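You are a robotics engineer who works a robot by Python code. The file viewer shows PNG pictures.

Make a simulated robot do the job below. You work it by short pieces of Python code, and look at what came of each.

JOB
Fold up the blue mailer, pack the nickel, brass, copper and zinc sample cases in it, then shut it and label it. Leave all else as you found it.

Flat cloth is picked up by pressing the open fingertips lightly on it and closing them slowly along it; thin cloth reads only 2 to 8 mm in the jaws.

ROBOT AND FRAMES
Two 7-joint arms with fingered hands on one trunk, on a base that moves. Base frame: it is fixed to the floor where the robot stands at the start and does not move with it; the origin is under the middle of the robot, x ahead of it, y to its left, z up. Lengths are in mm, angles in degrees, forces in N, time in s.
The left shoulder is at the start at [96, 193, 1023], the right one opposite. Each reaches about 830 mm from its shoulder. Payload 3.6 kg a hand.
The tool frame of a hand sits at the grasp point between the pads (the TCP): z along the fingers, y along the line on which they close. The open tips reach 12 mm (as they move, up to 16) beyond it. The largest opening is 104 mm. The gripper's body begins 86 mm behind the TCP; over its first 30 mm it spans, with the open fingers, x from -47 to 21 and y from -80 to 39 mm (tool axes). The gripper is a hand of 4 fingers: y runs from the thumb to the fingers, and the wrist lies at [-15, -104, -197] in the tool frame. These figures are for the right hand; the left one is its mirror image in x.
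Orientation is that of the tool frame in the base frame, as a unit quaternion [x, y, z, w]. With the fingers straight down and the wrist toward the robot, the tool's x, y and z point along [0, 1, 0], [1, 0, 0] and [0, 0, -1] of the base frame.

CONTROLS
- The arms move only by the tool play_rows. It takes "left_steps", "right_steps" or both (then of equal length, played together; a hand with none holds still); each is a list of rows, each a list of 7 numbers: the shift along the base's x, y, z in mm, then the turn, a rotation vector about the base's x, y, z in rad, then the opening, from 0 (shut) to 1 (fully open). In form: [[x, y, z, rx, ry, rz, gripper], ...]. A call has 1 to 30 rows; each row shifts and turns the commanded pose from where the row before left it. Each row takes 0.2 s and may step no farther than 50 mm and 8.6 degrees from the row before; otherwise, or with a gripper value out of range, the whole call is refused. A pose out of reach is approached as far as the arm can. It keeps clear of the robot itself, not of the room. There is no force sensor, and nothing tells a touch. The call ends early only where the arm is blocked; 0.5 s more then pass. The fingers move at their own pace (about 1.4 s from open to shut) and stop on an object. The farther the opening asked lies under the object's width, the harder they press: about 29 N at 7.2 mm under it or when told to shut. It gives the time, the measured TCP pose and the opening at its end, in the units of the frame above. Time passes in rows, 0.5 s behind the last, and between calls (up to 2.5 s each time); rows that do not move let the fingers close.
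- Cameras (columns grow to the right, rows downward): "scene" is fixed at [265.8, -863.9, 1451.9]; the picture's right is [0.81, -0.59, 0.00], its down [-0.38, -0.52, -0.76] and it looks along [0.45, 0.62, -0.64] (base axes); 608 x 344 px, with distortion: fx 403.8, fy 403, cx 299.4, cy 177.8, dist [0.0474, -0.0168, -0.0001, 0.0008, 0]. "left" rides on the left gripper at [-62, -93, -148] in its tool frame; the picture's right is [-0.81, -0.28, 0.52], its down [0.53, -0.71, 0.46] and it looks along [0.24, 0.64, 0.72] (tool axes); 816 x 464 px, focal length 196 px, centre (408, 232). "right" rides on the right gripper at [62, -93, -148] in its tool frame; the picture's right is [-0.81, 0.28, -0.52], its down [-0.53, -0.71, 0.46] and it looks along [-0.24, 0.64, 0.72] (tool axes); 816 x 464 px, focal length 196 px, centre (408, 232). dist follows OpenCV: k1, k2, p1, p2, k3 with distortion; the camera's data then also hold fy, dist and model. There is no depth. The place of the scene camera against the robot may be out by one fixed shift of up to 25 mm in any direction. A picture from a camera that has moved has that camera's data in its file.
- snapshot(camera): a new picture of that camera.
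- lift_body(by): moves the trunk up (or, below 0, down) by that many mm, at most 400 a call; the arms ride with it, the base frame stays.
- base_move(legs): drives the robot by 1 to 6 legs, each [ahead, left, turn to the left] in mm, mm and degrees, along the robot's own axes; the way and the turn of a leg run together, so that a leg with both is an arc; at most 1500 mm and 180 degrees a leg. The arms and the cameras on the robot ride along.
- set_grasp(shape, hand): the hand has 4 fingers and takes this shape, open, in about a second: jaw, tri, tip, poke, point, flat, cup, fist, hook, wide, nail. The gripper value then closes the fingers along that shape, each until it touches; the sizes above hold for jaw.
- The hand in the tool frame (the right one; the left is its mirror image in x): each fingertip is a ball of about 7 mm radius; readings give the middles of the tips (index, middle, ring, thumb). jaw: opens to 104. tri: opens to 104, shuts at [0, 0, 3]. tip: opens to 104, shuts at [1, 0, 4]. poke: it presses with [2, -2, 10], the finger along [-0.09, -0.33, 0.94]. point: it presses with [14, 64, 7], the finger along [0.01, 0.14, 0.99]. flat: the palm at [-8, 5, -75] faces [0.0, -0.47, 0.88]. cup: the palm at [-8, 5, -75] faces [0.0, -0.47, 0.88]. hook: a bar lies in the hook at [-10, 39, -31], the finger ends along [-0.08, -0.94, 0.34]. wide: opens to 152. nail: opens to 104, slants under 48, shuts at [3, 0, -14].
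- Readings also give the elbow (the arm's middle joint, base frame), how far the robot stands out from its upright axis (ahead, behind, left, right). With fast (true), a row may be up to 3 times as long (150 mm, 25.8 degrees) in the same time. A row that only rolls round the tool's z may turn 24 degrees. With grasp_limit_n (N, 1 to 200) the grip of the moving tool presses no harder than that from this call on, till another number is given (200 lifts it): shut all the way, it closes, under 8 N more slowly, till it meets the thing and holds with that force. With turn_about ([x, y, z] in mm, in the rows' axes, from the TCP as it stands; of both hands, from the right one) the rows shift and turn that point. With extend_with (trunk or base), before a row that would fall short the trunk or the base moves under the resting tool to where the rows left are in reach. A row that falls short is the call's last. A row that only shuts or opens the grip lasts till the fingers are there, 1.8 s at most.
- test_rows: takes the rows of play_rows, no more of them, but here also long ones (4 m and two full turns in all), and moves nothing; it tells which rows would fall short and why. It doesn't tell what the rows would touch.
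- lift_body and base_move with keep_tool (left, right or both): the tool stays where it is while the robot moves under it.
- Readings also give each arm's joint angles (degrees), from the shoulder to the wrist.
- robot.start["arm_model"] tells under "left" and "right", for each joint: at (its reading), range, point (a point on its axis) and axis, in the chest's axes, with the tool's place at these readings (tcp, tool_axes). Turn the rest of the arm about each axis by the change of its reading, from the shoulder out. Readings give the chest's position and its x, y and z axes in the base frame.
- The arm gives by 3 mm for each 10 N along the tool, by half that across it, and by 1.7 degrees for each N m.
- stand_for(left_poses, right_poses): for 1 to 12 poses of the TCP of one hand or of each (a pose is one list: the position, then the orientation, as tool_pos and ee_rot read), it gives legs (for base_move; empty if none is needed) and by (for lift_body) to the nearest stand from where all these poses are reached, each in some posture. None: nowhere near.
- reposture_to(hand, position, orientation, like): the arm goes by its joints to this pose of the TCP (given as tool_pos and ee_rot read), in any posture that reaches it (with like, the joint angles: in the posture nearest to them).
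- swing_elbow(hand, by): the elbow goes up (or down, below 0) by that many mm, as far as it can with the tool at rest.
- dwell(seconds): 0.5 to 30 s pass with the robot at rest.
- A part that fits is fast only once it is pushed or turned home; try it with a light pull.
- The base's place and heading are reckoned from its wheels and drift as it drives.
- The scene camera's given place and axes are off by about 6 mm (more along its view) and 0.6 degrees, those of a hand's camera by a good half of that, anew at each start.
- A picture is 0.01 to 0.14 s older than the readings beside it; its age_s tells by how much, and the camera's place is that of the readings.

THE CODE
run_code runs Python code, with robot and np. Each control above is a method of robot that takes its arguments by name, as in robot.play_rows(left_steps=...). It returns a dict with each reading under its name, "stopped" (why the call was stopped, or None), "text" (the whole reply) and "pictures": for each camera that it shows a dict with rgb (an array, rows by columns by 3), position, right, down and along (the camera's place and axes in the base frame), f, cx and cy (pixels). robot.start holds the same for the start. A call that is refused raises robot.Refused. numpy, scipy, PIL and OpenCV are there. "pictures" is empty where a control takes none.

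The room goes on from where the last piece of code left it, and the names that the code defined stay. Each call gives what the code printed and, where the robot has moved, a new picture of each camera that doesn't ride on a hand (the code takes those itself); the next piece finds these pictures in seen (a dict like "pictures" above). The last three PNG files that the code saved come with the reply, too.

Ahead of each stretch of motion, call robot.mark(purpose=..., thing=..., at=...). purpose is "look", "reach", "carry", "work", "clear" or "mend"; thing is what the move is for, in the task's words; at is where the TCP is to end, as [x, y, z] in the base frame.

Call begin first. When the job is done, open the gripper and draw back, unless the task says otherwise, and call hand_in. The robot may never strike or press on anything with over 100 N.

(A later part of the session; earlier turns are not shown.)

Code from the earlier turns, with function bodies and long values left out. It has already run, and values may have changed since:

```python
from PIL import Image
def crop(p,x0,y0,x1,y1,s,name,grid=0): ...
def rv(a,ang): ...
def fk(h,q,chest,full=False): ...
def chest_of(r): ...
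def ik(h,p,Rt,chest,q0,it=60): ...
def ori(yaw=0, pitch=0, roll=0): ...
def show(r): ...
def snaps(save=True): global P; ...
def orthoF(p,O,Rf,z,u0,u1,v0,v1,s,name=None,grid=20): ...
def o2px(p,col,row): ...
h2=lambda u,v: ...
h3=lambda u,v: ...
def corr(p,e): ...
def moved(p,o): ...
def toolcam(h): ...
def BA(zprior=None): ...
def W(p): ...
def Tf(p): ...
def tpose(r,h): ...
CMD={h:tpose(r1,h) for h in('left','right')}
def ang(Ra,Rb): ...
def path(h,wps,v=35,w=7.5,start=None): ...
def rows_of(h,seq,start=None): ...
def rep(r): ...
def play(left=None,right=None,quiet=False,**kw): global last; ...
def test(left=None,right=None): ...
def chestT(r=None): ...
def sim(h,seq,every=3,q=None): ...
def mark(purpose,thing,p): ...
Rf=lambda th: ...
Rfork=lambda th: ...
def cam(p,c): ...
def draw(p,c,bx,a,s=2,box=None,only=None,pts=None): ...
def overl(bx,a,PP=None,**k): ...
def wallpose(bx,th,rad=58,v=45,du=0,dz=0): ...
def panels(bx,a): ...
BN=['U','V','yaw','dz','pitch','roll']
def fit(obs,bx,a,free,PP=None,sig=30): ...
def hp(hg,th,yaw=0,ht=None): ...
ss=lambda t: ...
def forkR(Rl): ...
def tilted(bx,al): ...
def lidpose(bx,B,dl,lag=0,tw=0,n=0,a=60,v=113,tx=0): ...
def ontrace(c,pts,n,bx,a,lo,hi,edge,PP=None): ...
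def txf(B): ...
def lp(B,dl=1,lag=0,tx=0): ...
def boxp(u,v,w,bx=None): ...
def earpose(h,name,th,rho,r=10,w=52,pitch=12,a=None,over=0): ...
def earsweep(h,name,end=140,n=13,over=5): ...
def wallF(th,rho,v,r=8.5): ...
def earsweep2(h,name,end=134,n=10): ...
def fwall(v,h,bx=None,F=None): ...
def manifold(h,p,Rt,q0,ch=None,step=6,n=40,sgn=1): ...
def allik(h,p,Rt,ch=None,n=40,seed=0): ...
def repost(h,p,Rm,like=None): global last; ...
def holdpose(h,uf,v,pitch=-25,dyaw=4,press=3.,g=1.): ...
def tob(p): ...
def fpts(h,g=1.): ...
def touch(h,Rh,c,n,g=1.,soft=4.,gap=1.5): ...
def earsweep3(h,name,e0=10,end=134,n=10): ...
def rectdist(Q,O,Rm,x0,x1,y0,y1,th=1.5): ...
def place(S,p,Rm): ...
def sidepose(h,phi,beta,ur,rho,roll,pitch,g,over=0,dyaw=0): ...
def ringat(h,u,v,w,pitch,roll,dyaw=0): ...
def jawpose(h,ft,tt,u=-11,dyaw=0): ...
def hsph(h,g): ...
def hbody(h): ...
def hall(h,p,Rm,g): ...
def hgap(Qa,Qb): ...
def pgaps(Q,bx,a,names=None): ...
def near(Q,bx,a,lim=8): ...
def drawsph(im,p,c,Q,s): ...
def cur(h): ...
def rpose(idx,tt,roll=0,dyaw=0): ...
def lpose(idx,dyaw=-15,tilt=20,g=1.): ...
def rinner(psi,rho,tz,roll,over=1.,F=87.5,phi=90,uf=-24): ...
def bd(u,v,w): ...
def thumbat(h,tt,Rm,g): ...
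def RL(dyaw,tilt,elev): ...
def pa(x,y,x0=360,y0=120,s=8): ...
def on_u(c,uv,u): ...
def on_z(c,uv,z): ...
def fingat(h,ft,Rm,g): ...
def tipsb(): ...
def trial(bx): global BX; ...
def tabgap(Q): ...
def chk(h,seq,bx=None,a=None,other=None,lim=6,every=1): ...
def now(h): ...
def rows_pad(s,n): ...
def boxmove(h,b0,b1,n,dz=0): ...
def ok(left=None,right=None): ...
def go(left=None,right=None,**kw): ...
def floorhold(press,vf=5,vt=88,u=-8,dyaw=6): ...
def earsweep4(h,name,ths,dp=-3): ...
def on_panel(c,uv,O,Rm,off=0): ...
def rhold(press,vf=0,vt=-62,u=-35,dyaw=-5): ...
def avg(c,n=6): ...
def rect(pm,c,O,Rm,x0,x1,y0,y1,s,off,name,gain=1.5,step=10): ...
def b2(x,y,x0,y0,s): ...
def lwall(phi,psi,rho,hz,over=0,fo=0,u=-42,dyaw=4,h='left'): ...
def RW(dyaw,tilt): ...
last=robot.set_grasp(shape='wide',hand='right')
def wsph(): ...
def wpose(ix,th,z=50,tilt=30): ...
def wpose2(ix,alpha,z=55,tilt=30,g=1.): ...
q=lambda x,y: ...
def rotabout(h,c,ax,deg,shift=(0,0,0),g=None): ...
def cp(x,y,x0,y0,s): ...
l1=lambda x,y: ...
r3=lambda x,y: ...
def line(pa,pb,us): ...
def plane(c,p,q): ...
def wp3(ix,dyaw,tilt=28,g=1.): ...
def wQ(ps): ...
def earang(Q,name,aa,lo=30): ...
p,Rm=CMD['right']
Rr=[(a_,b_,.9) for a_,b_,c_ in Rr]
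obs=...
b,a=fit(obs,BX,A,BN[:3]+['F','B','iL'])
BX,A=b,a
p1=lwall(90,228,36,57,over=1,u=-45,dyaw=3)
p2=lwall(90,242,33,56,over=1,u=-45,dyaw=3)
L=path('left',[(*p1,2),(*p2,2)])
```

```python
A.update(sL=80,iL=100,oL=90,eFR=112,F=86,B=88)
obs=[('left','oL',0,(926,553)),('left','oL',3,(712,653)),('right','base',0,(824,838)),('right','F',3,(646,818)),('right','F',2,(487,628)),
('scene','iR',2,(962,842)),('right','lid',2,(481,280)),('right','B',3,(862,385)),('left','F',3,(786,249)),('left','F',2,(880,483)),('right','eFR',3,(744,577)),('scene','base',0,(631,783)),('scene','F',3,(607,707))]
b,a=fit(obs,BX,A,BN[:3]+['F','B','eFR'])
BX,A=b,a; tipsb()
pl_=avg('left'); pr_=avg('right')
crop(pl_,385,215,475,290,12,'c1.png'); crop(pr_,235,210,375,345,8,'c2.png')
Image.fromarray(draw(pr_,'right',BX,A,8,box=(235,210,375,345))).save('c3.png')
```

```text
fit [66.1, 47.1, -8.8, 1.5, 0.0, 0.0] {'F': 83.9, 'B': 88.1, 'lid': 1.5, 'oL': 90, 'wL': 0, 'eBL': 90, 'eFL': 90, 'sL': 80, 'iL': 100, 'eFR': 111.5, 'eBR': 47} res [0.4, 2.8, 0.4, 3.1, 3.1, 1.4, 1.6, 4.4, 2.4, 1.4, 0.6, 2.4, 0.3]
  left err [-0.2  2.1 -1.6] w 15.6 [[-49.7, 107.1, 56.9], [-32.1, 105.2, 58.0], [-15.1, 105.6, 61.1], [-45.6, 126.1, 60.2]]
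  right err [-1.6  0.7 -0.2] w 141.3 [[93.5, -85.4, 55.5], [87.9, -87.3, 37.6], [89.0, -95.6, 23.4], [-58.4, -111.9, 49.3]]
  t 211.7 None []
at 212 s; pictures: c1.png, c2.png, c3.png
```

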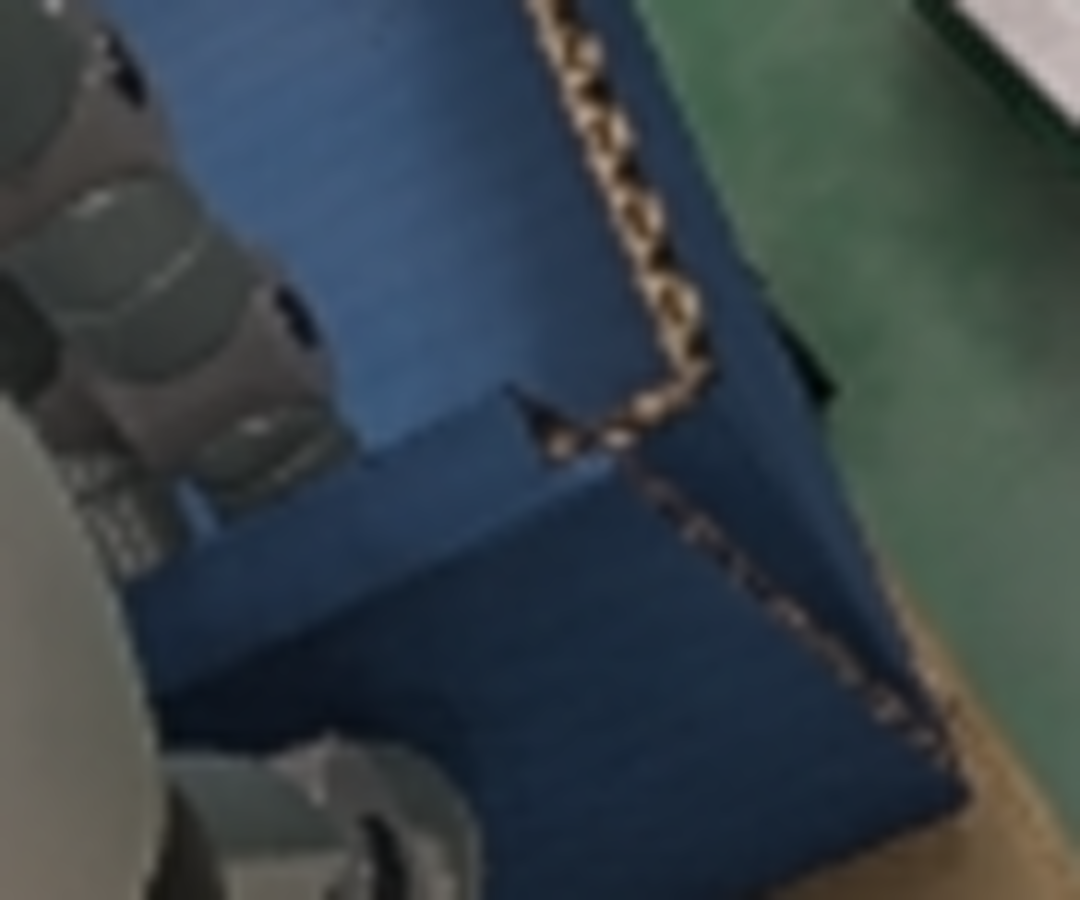

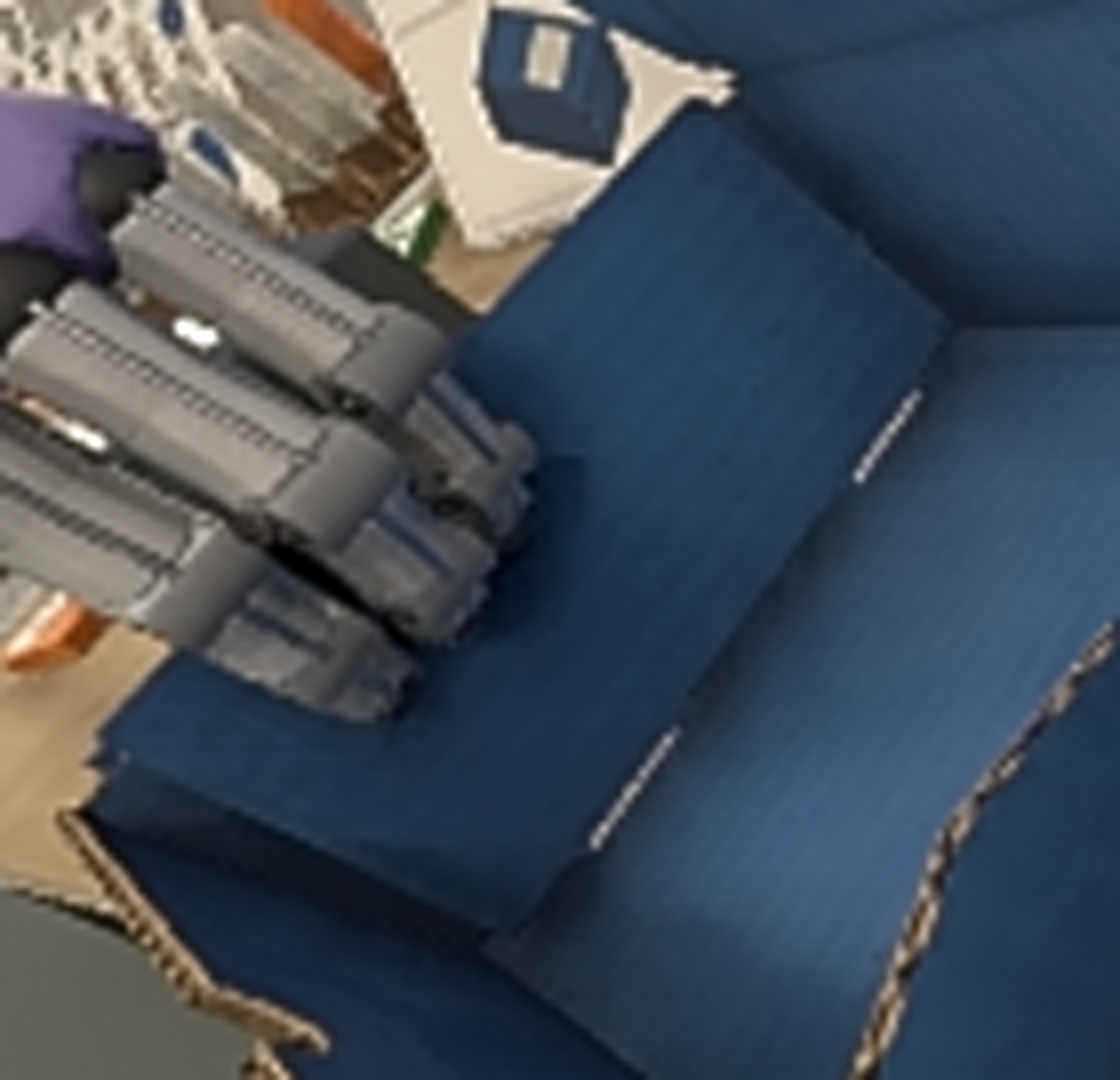

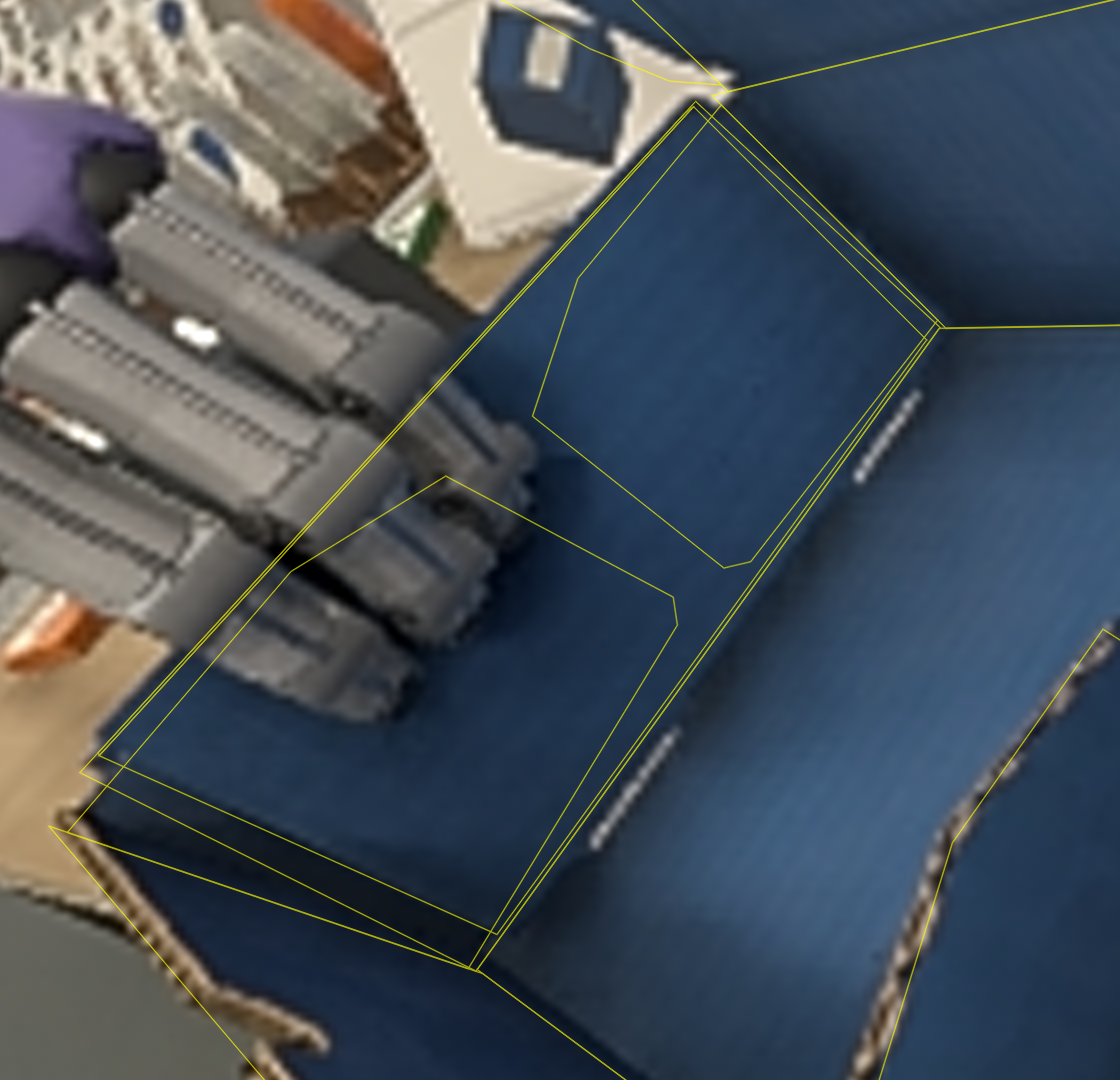

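```python
q1=jawpose('left',(96,52),(130,52),u=-44,dyaw=2); q2=jawpose('left',(95,28),(130,29),u=-40,dyaw=1); q3=jawpose('left',(102.5,27),(126,28),u=-40,dyaw=1)
chk('left',[q1,q2,q3],lim=5)
L=path('left',[(*q1,1),(*q2,3),(q3[0],q3[1],0.,1),(q3[0],q3[1],0.,4)])
mark('work','blue mailer left inner wall',q3[0])
go(left=L)
pl_=avg('left'); pr_=avg('right')
crop(pl_,385,190,495,300,9,'c1.png'); crop(pr_,235,210,375,345,8,'c2.png')
```

```text
left 0 {'oL': 4.0}
    left 1 {'oL': 2.1, 'sL': 2.1}
    left 2 {'eFL': 2.9, 'oL': -0.0, 'sL': 1.3, 'iL': -0.1}
  left err [-1.   2.8 -3.4] w 10.6 [[-44.6, 108.3, 24.6], [-29.4, 106.8, 24.4], [-12.9, 106.8, 28.0], [-41.0, 126.0, 26.5]]
  right err [ 0.5 -1.2 -1.6] w 127.1 [[91.1, -84.6, 53.2], [84.0, -86.3, 34.7], [83.4, -95.6, 21.4], [-53.1, -109.7, 46.6]]
  t 214.2 None []
at 214 s; pictures: scene, c1.png, c2.png
```

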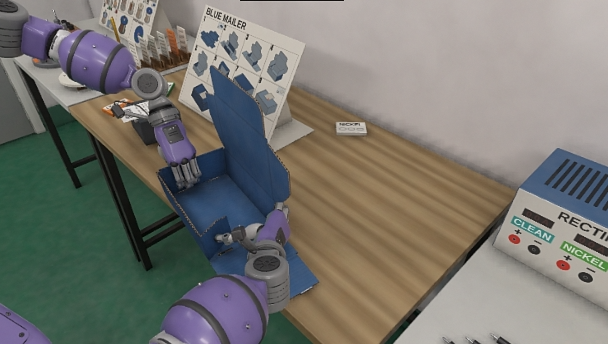

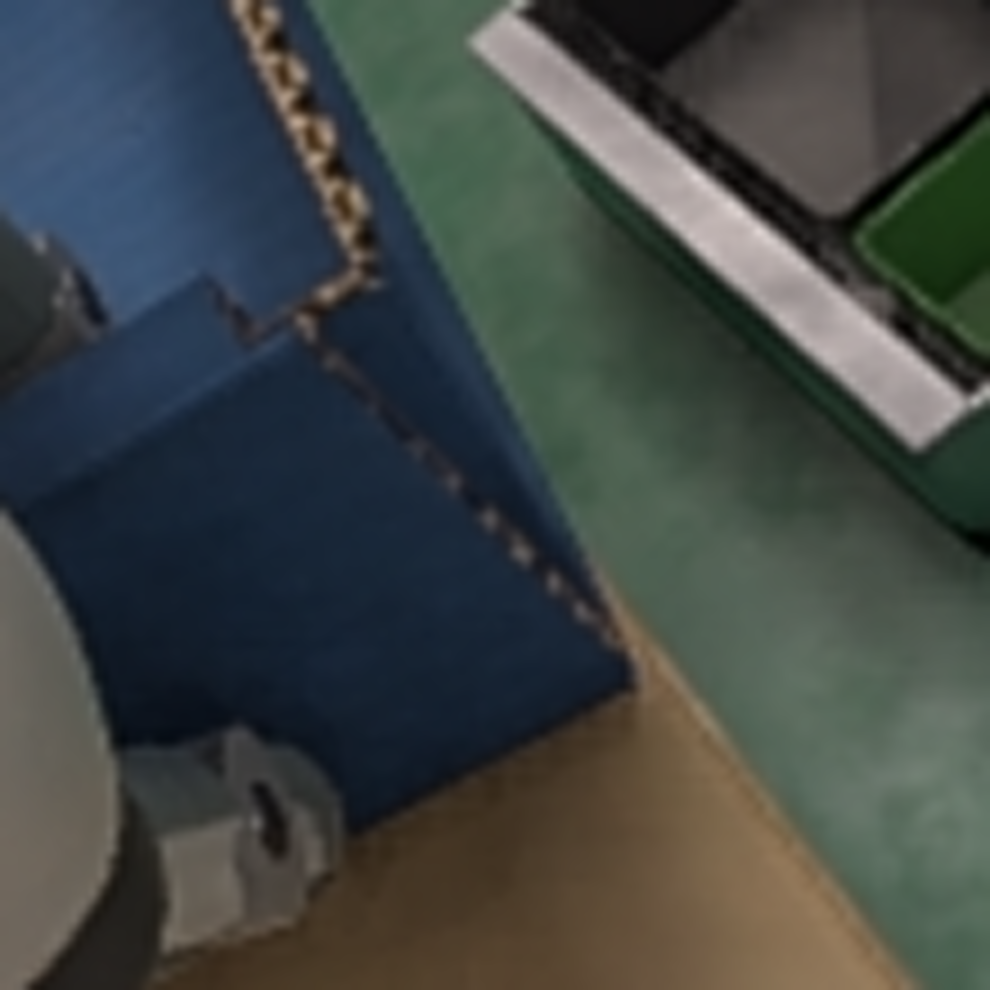

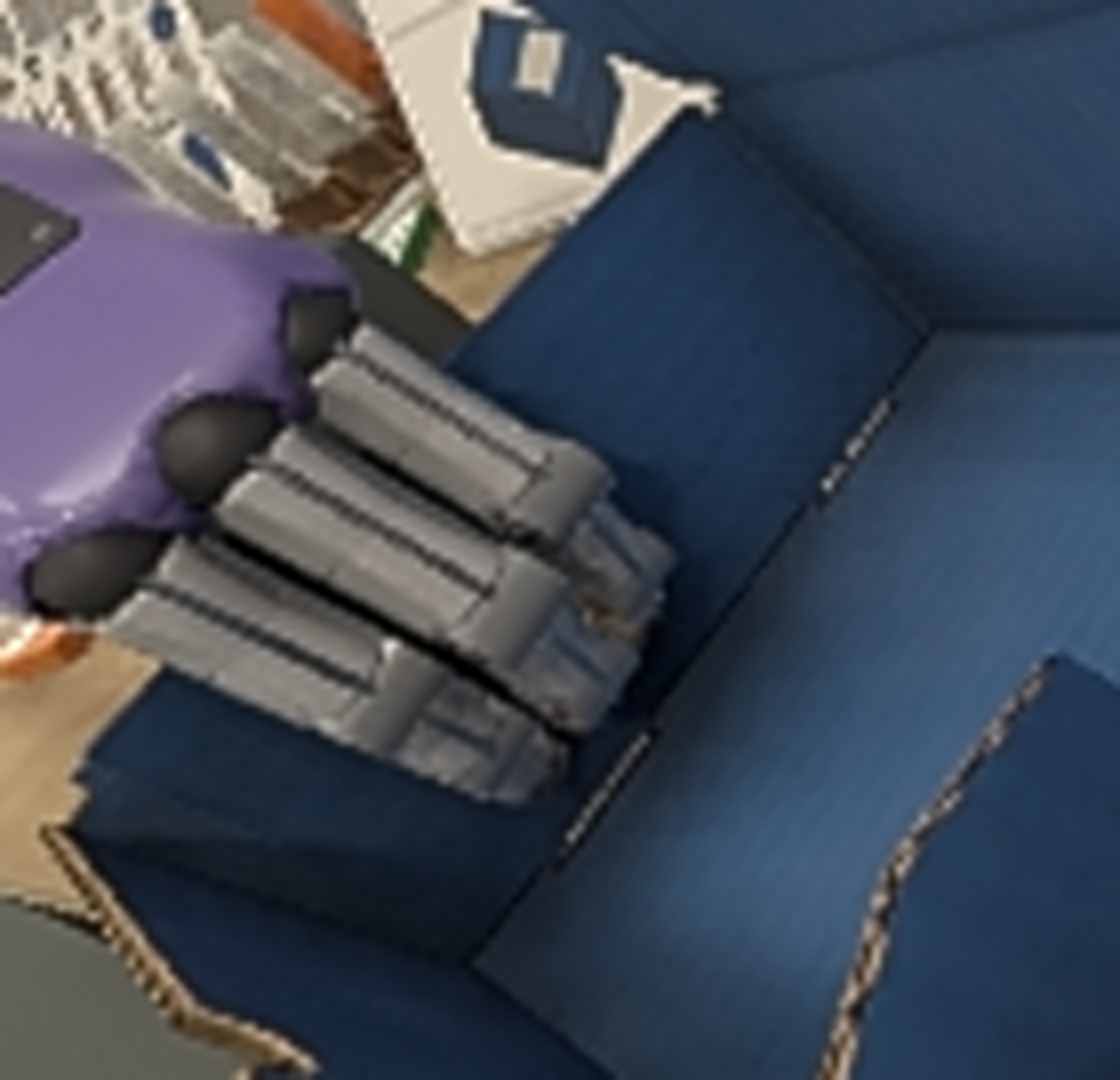

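```python
p,Rm=CMD['left']
L=path('left',[(p+[0,0,-13],Rm,0.,3)])
mark('work','blue mailer left tabs',L[-1][0])
go(left=L)
pl_=avg('left'); pr_=avg('right')
crop(pl_,385,190,495,300,9,'c1.png'); crop(pr_,235,210,375,345,8,'c2.png')
```

```text
left err [-1.  -0.3  8.4] w 10.9 [[-44.0, 104.8, 23.7], [-29.4, 103.6, 23.3], [-13.7, 103.0, 26.6], [-41.5, 122.4, 25.4]]
  right err [-1.5 -0.8 -0.7] w 127.1 [[89.1, -84.4, 54.0], [82.0, -86.0, 35.5], [81.4, -95.4, 22.2], [-55.1, -109.1, 47.6]]
  t 215.1 None []
at 215 s; pictures: scene, c1.png, c2.png
```

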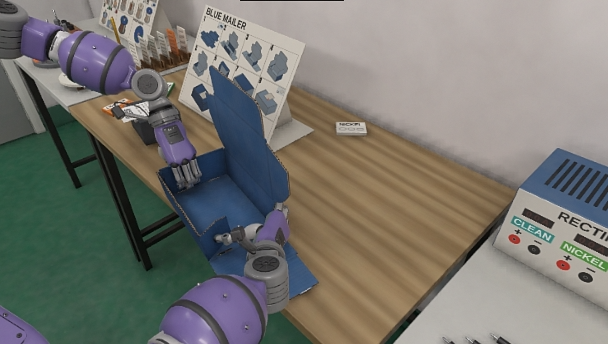

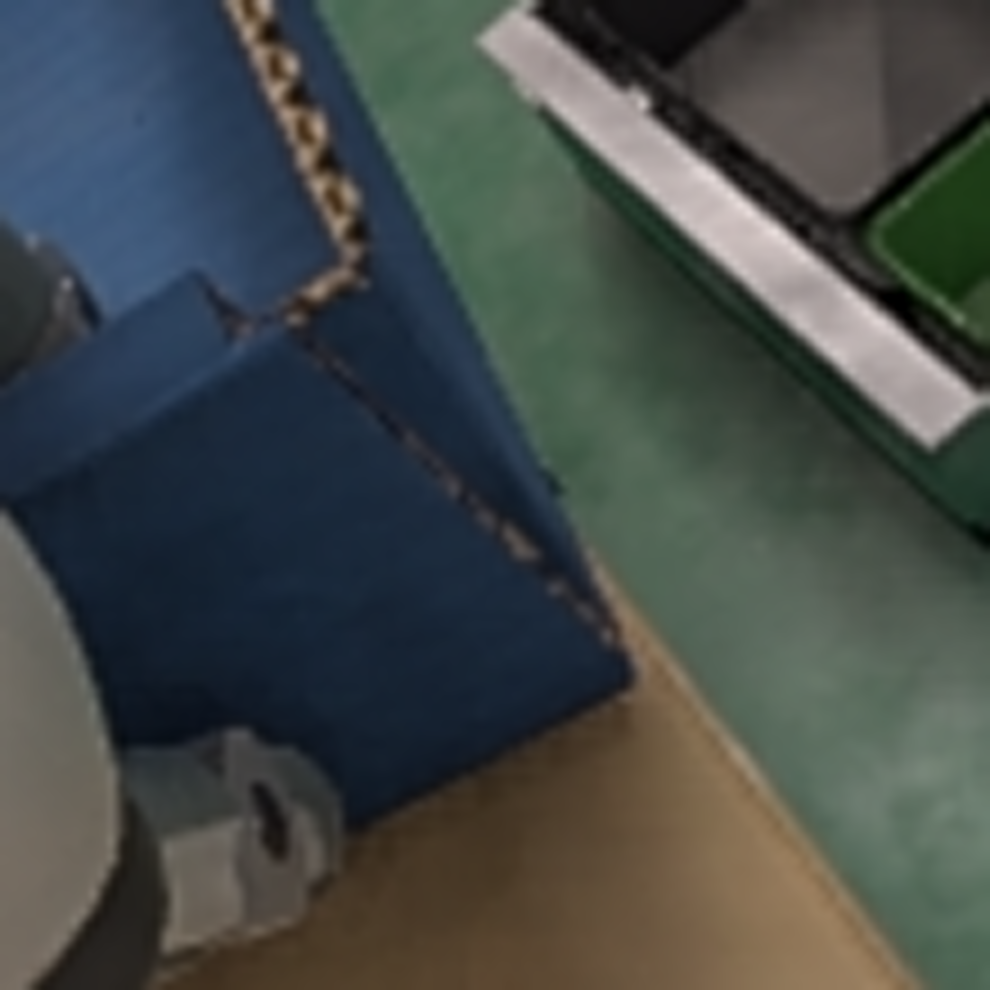

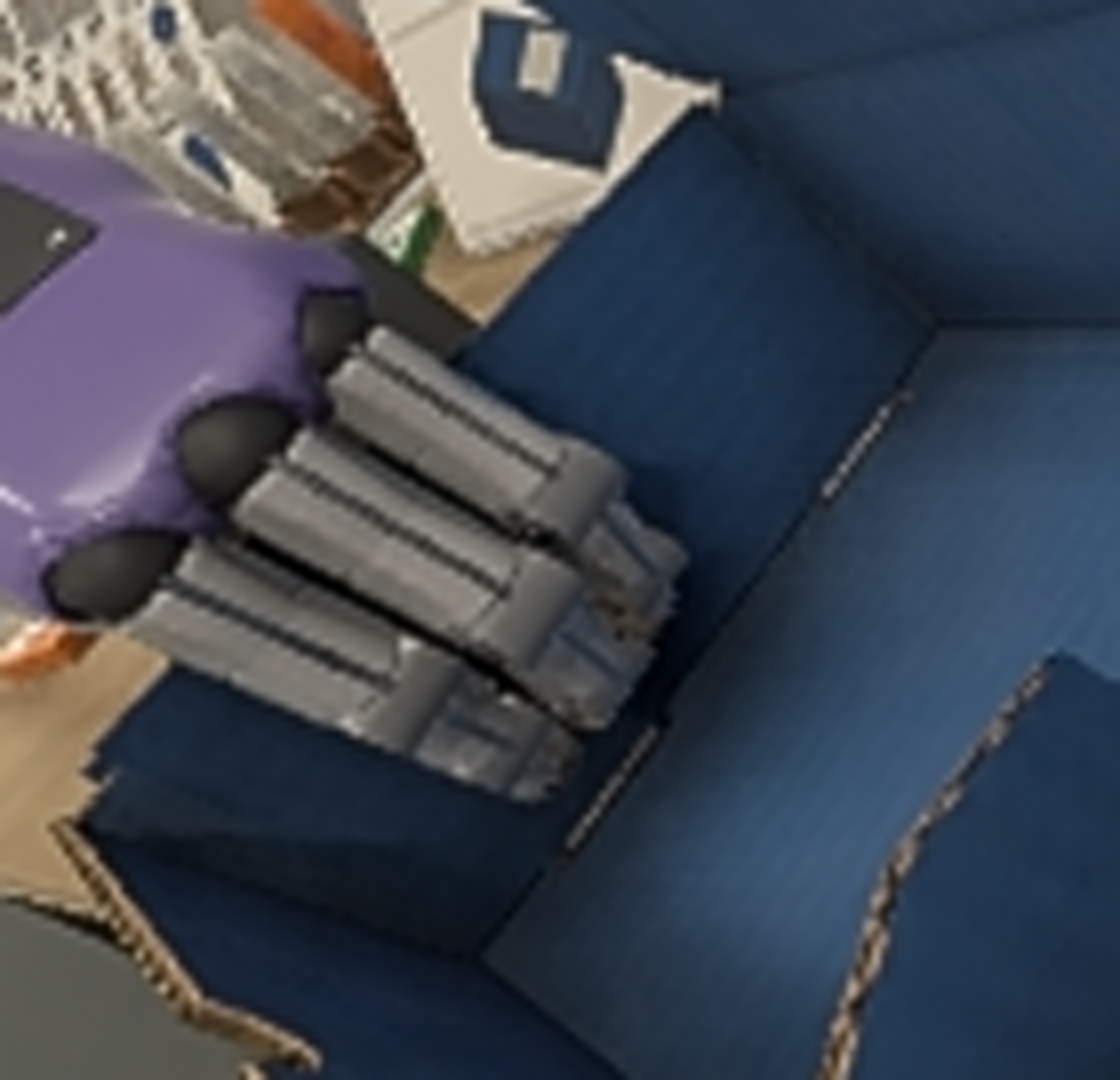

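```python
snaps(False); A.update(F=87,B=89,eFR=120); overl(BX,A)
```

```text
at 215 s; pictures: s.png, l.png, r.png
```

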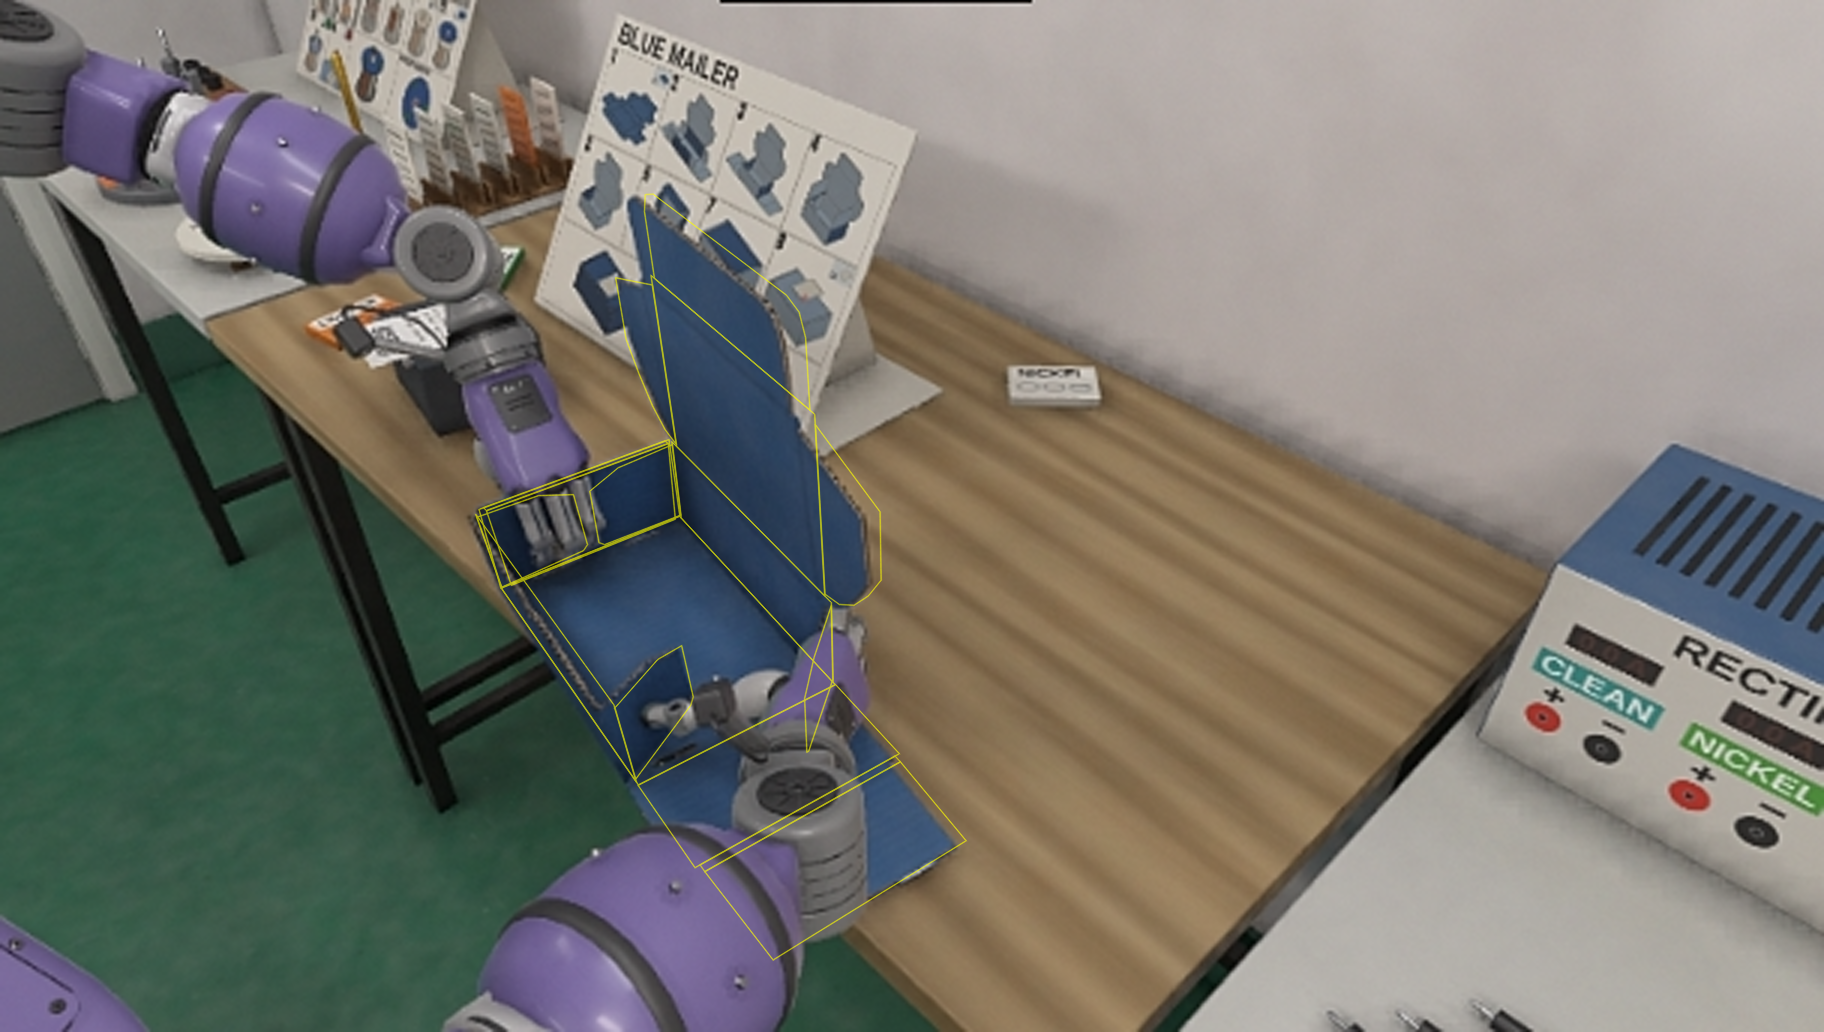

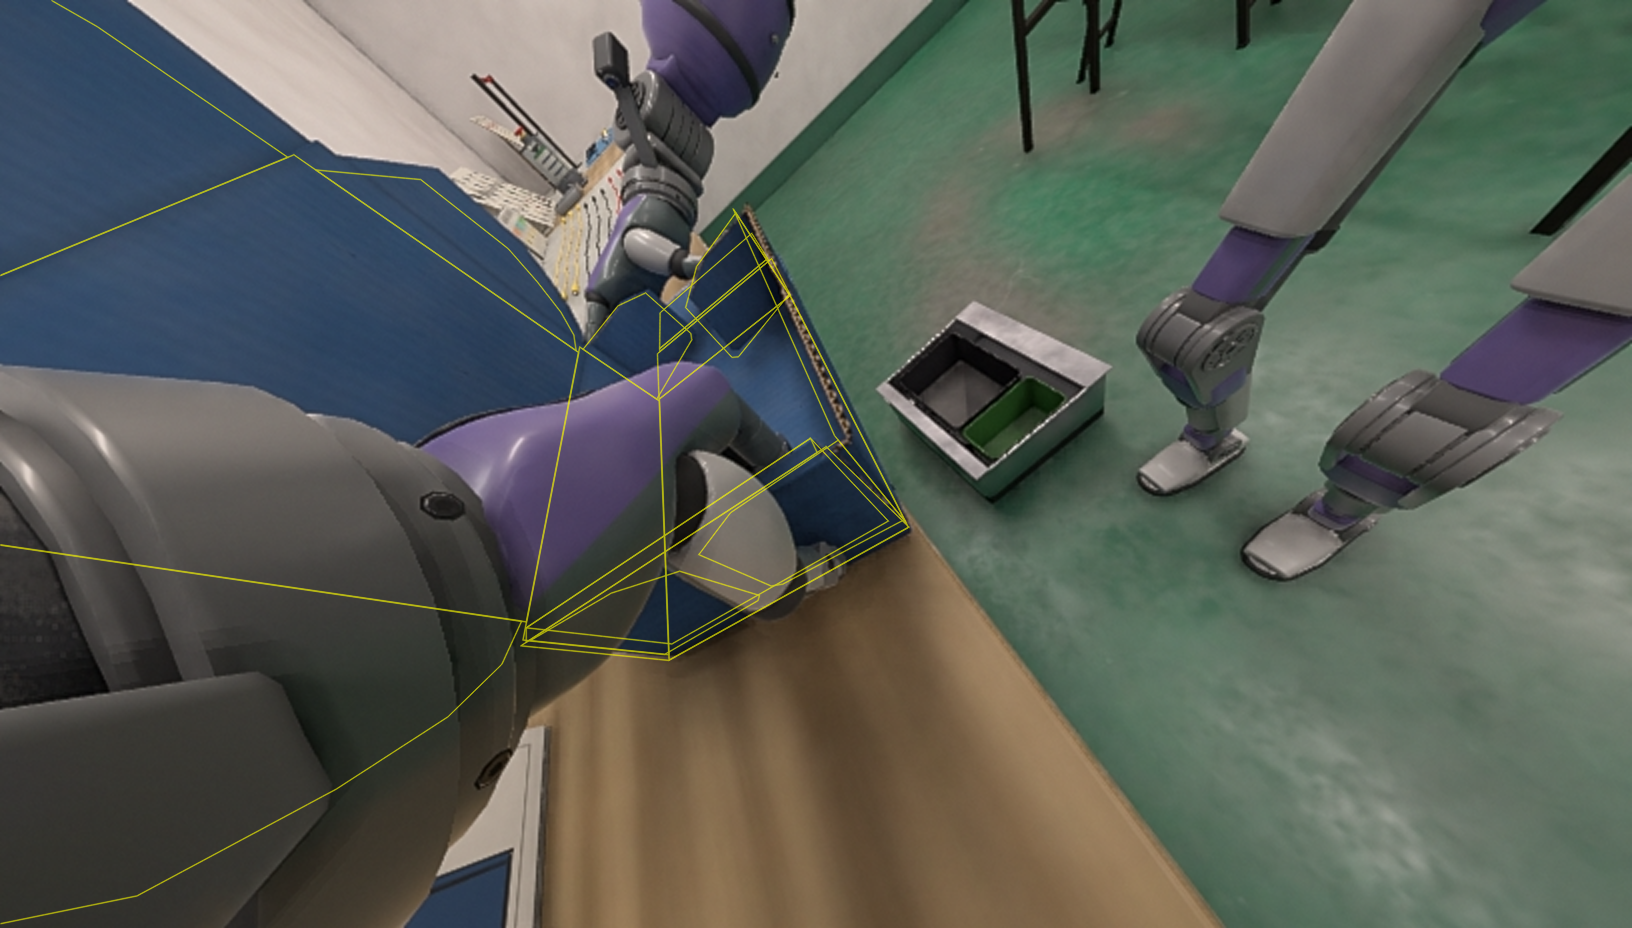

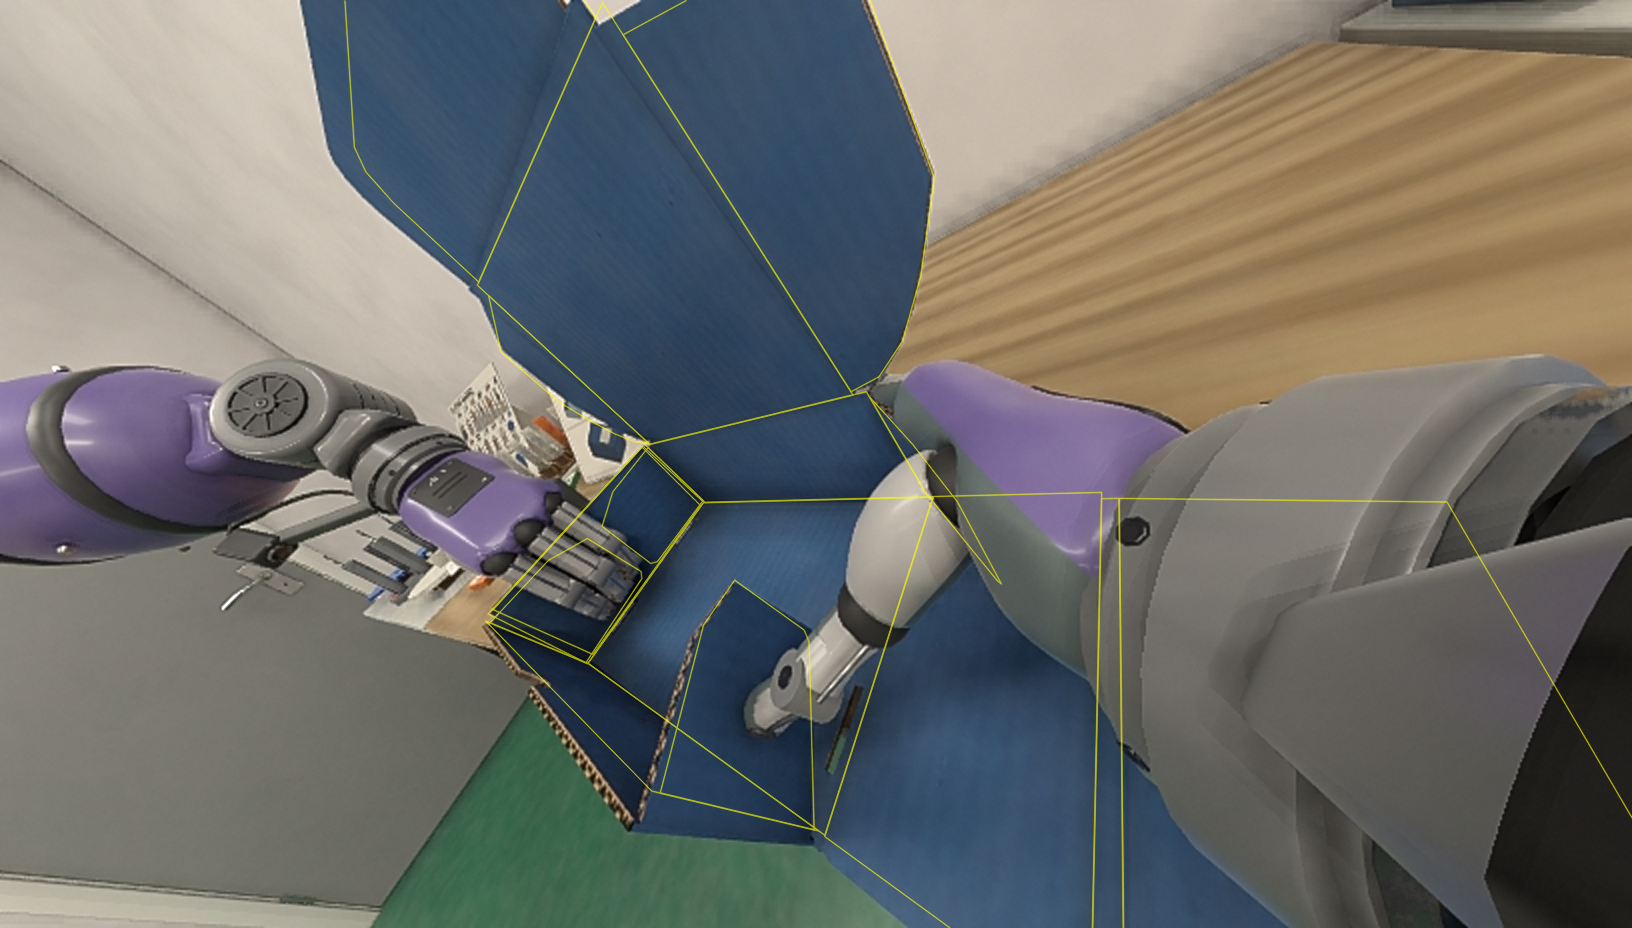

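```python
obs=[('left','oL',0,(910,531)),('left','oL',3,(670,658)),('right','base',0,(818,846)),('right','F',3,(632,826)),('right','F',2,(486,626)),
('scene','iR',2,(956,845)),('right','lid',2,(469,290)),('right','B',3,(860,390)),('left','F',3,(746,206)),('left','F',2,(848,440)),('right','eFR',3,(733,582)),('scene','base',0,(628,786)),('scene','F',3,(602,708)),('left','lid',3,(316,142))]
b,a=fit(obs,BX,A,BN[:3]+['F','B','eFR','lid'])
BX,A=b,a; tipsb()
p,Rm=CMD['right']; print('as wide',tob(p+Rm@[6,82,-14]).round(),tob(p+Rm@[0,-83,-14]).round(), np.degrees(np.arctan2(*(rv([0,0,1],-BX[2])@Rm[:,1])[[1,0]])))
def jp(cu,v,z,g,dyaw=0,tilt=24):
    Rm=RW(dyaw,tilt); return boxp(cu,v,z)-Rm@[0,0,3],Rm,g
for v in (-155,-140,-120,-100,-88):
    ps=jp(-1,v,50,.66); Q=hall('right',*ps); aa=dict(A,F=86,B=89)
    def ea(name):
        for e in np.arange(170,30,-1.):
            if pgaps(Q,BX,{**aa,name:e},[name])[name]<0: return e
    print(v,ea('eFR'),ea('eBR'),{k:x for k,x in near(Q,BX,aa).items() if k[0]!='e'},round(tabgap(Q)))
```

```text
fit [64.4, 48.0, -9.8, 1.5, 0.0, 0.0] {'F': 84.0, 'B': 85.6, 'lid': 9.3, 'oL': 90, 'wL': 0, 'eBL': 90, 'eFL': 90, 'sL': 80, 'iL': 100, 'eFR': 114.0, 'eBR': 47} res [0.3, 1.1, 1.2, 2.2, 3.1, 0.7, 0.3, 4.0, 2.7, 3.2, 1.1, 1.1, 0.6, 4.7]
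  left err [-1.  -0.3  8.4] w 10.9 [[-44.0, 103.4, 23.7], [-29.3, 102.5, 23.3], [-13.6, 102.1, 26.6], [-41.8, 121.1, 25.4]]
  right err [-1.5 -0.9 -0.7] w 127.1 [[92.4, -83.4, 54.0], [85.3, -85.2, 35.5], [84.8, -94.6, 22.2], [-51.4, -110.7, 47.6]]
  t 215.1 None []
as wide [103. -87.  57.] [ -59. -120.   52.] 10.941123177966967
-155 51.0 53.0 {} 18
-140 66.0 70.0 {} 18
-120 94.0 99.0 {} 18
-100 124.0 127.0 {} 18
-88 136.0 138.0 {} 18
at 215 s; pictures: none, as the robot has not moved
```

```python
wps=[(*wp3((104,-100,55),10,24),3),(*wp3((101,-136,52),8,24),2),(*jp(12,-156,49,.46,4),3),(*jp(1,-158,49,.46,0),2)]
R1=path('right',wps); R1=[(p,R_,1. if i<5 else .46) for i,(p,R_,g) in enumerate(R1)]
R2=path('right',[(*jp(-1,-86,50,.46),5)],start=R1[-1])
mark('reach','blue mailer right ears',R1[-1][0])
go(right=R1)
w=last['right_gripper_width']
if abs(w-69)<9:
    mark('work','blue mailer right ears',R2[-1][0]); go(right=R2)
snaps()
```

```text
left err [ 2.2 -0.4  8.5] w 11.0 [[-39.6, 103.2, 23.3], [-26.1, 102.4, 23.4], [-10.4, 102.1, 26.7], [-38.6, 121.0, 25.5]]
  right err [ 0.3  0.  -0.3] w 71.7 [[42.5, -153.7, 53.0], [42.3, -161.8, 38.6], [42.8, -171.3, 25.4], [-41.7, -158.2, 48.3]]
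  t 218.3 None []
  left err [ 2.2 -0.4  8.5] w 11.0 [[-39.6, 103.2, 23.3], [-26.1, 102.4, 23.4], [-10.4, 102.1, 26.7], [-38.6, 121.0, 25.5]]
  right err [-0.3  0.6 -0.7] w 69.7 [[39.4, -81.9, 54.7], [40.5, -88.9, 38.7], [40.5, -99.2, 25.8], [-43.4, -85.3, 48.8]]
  t 219.8 None []
at 220 s; pictures: scene, s.png, l.png, r.png
```

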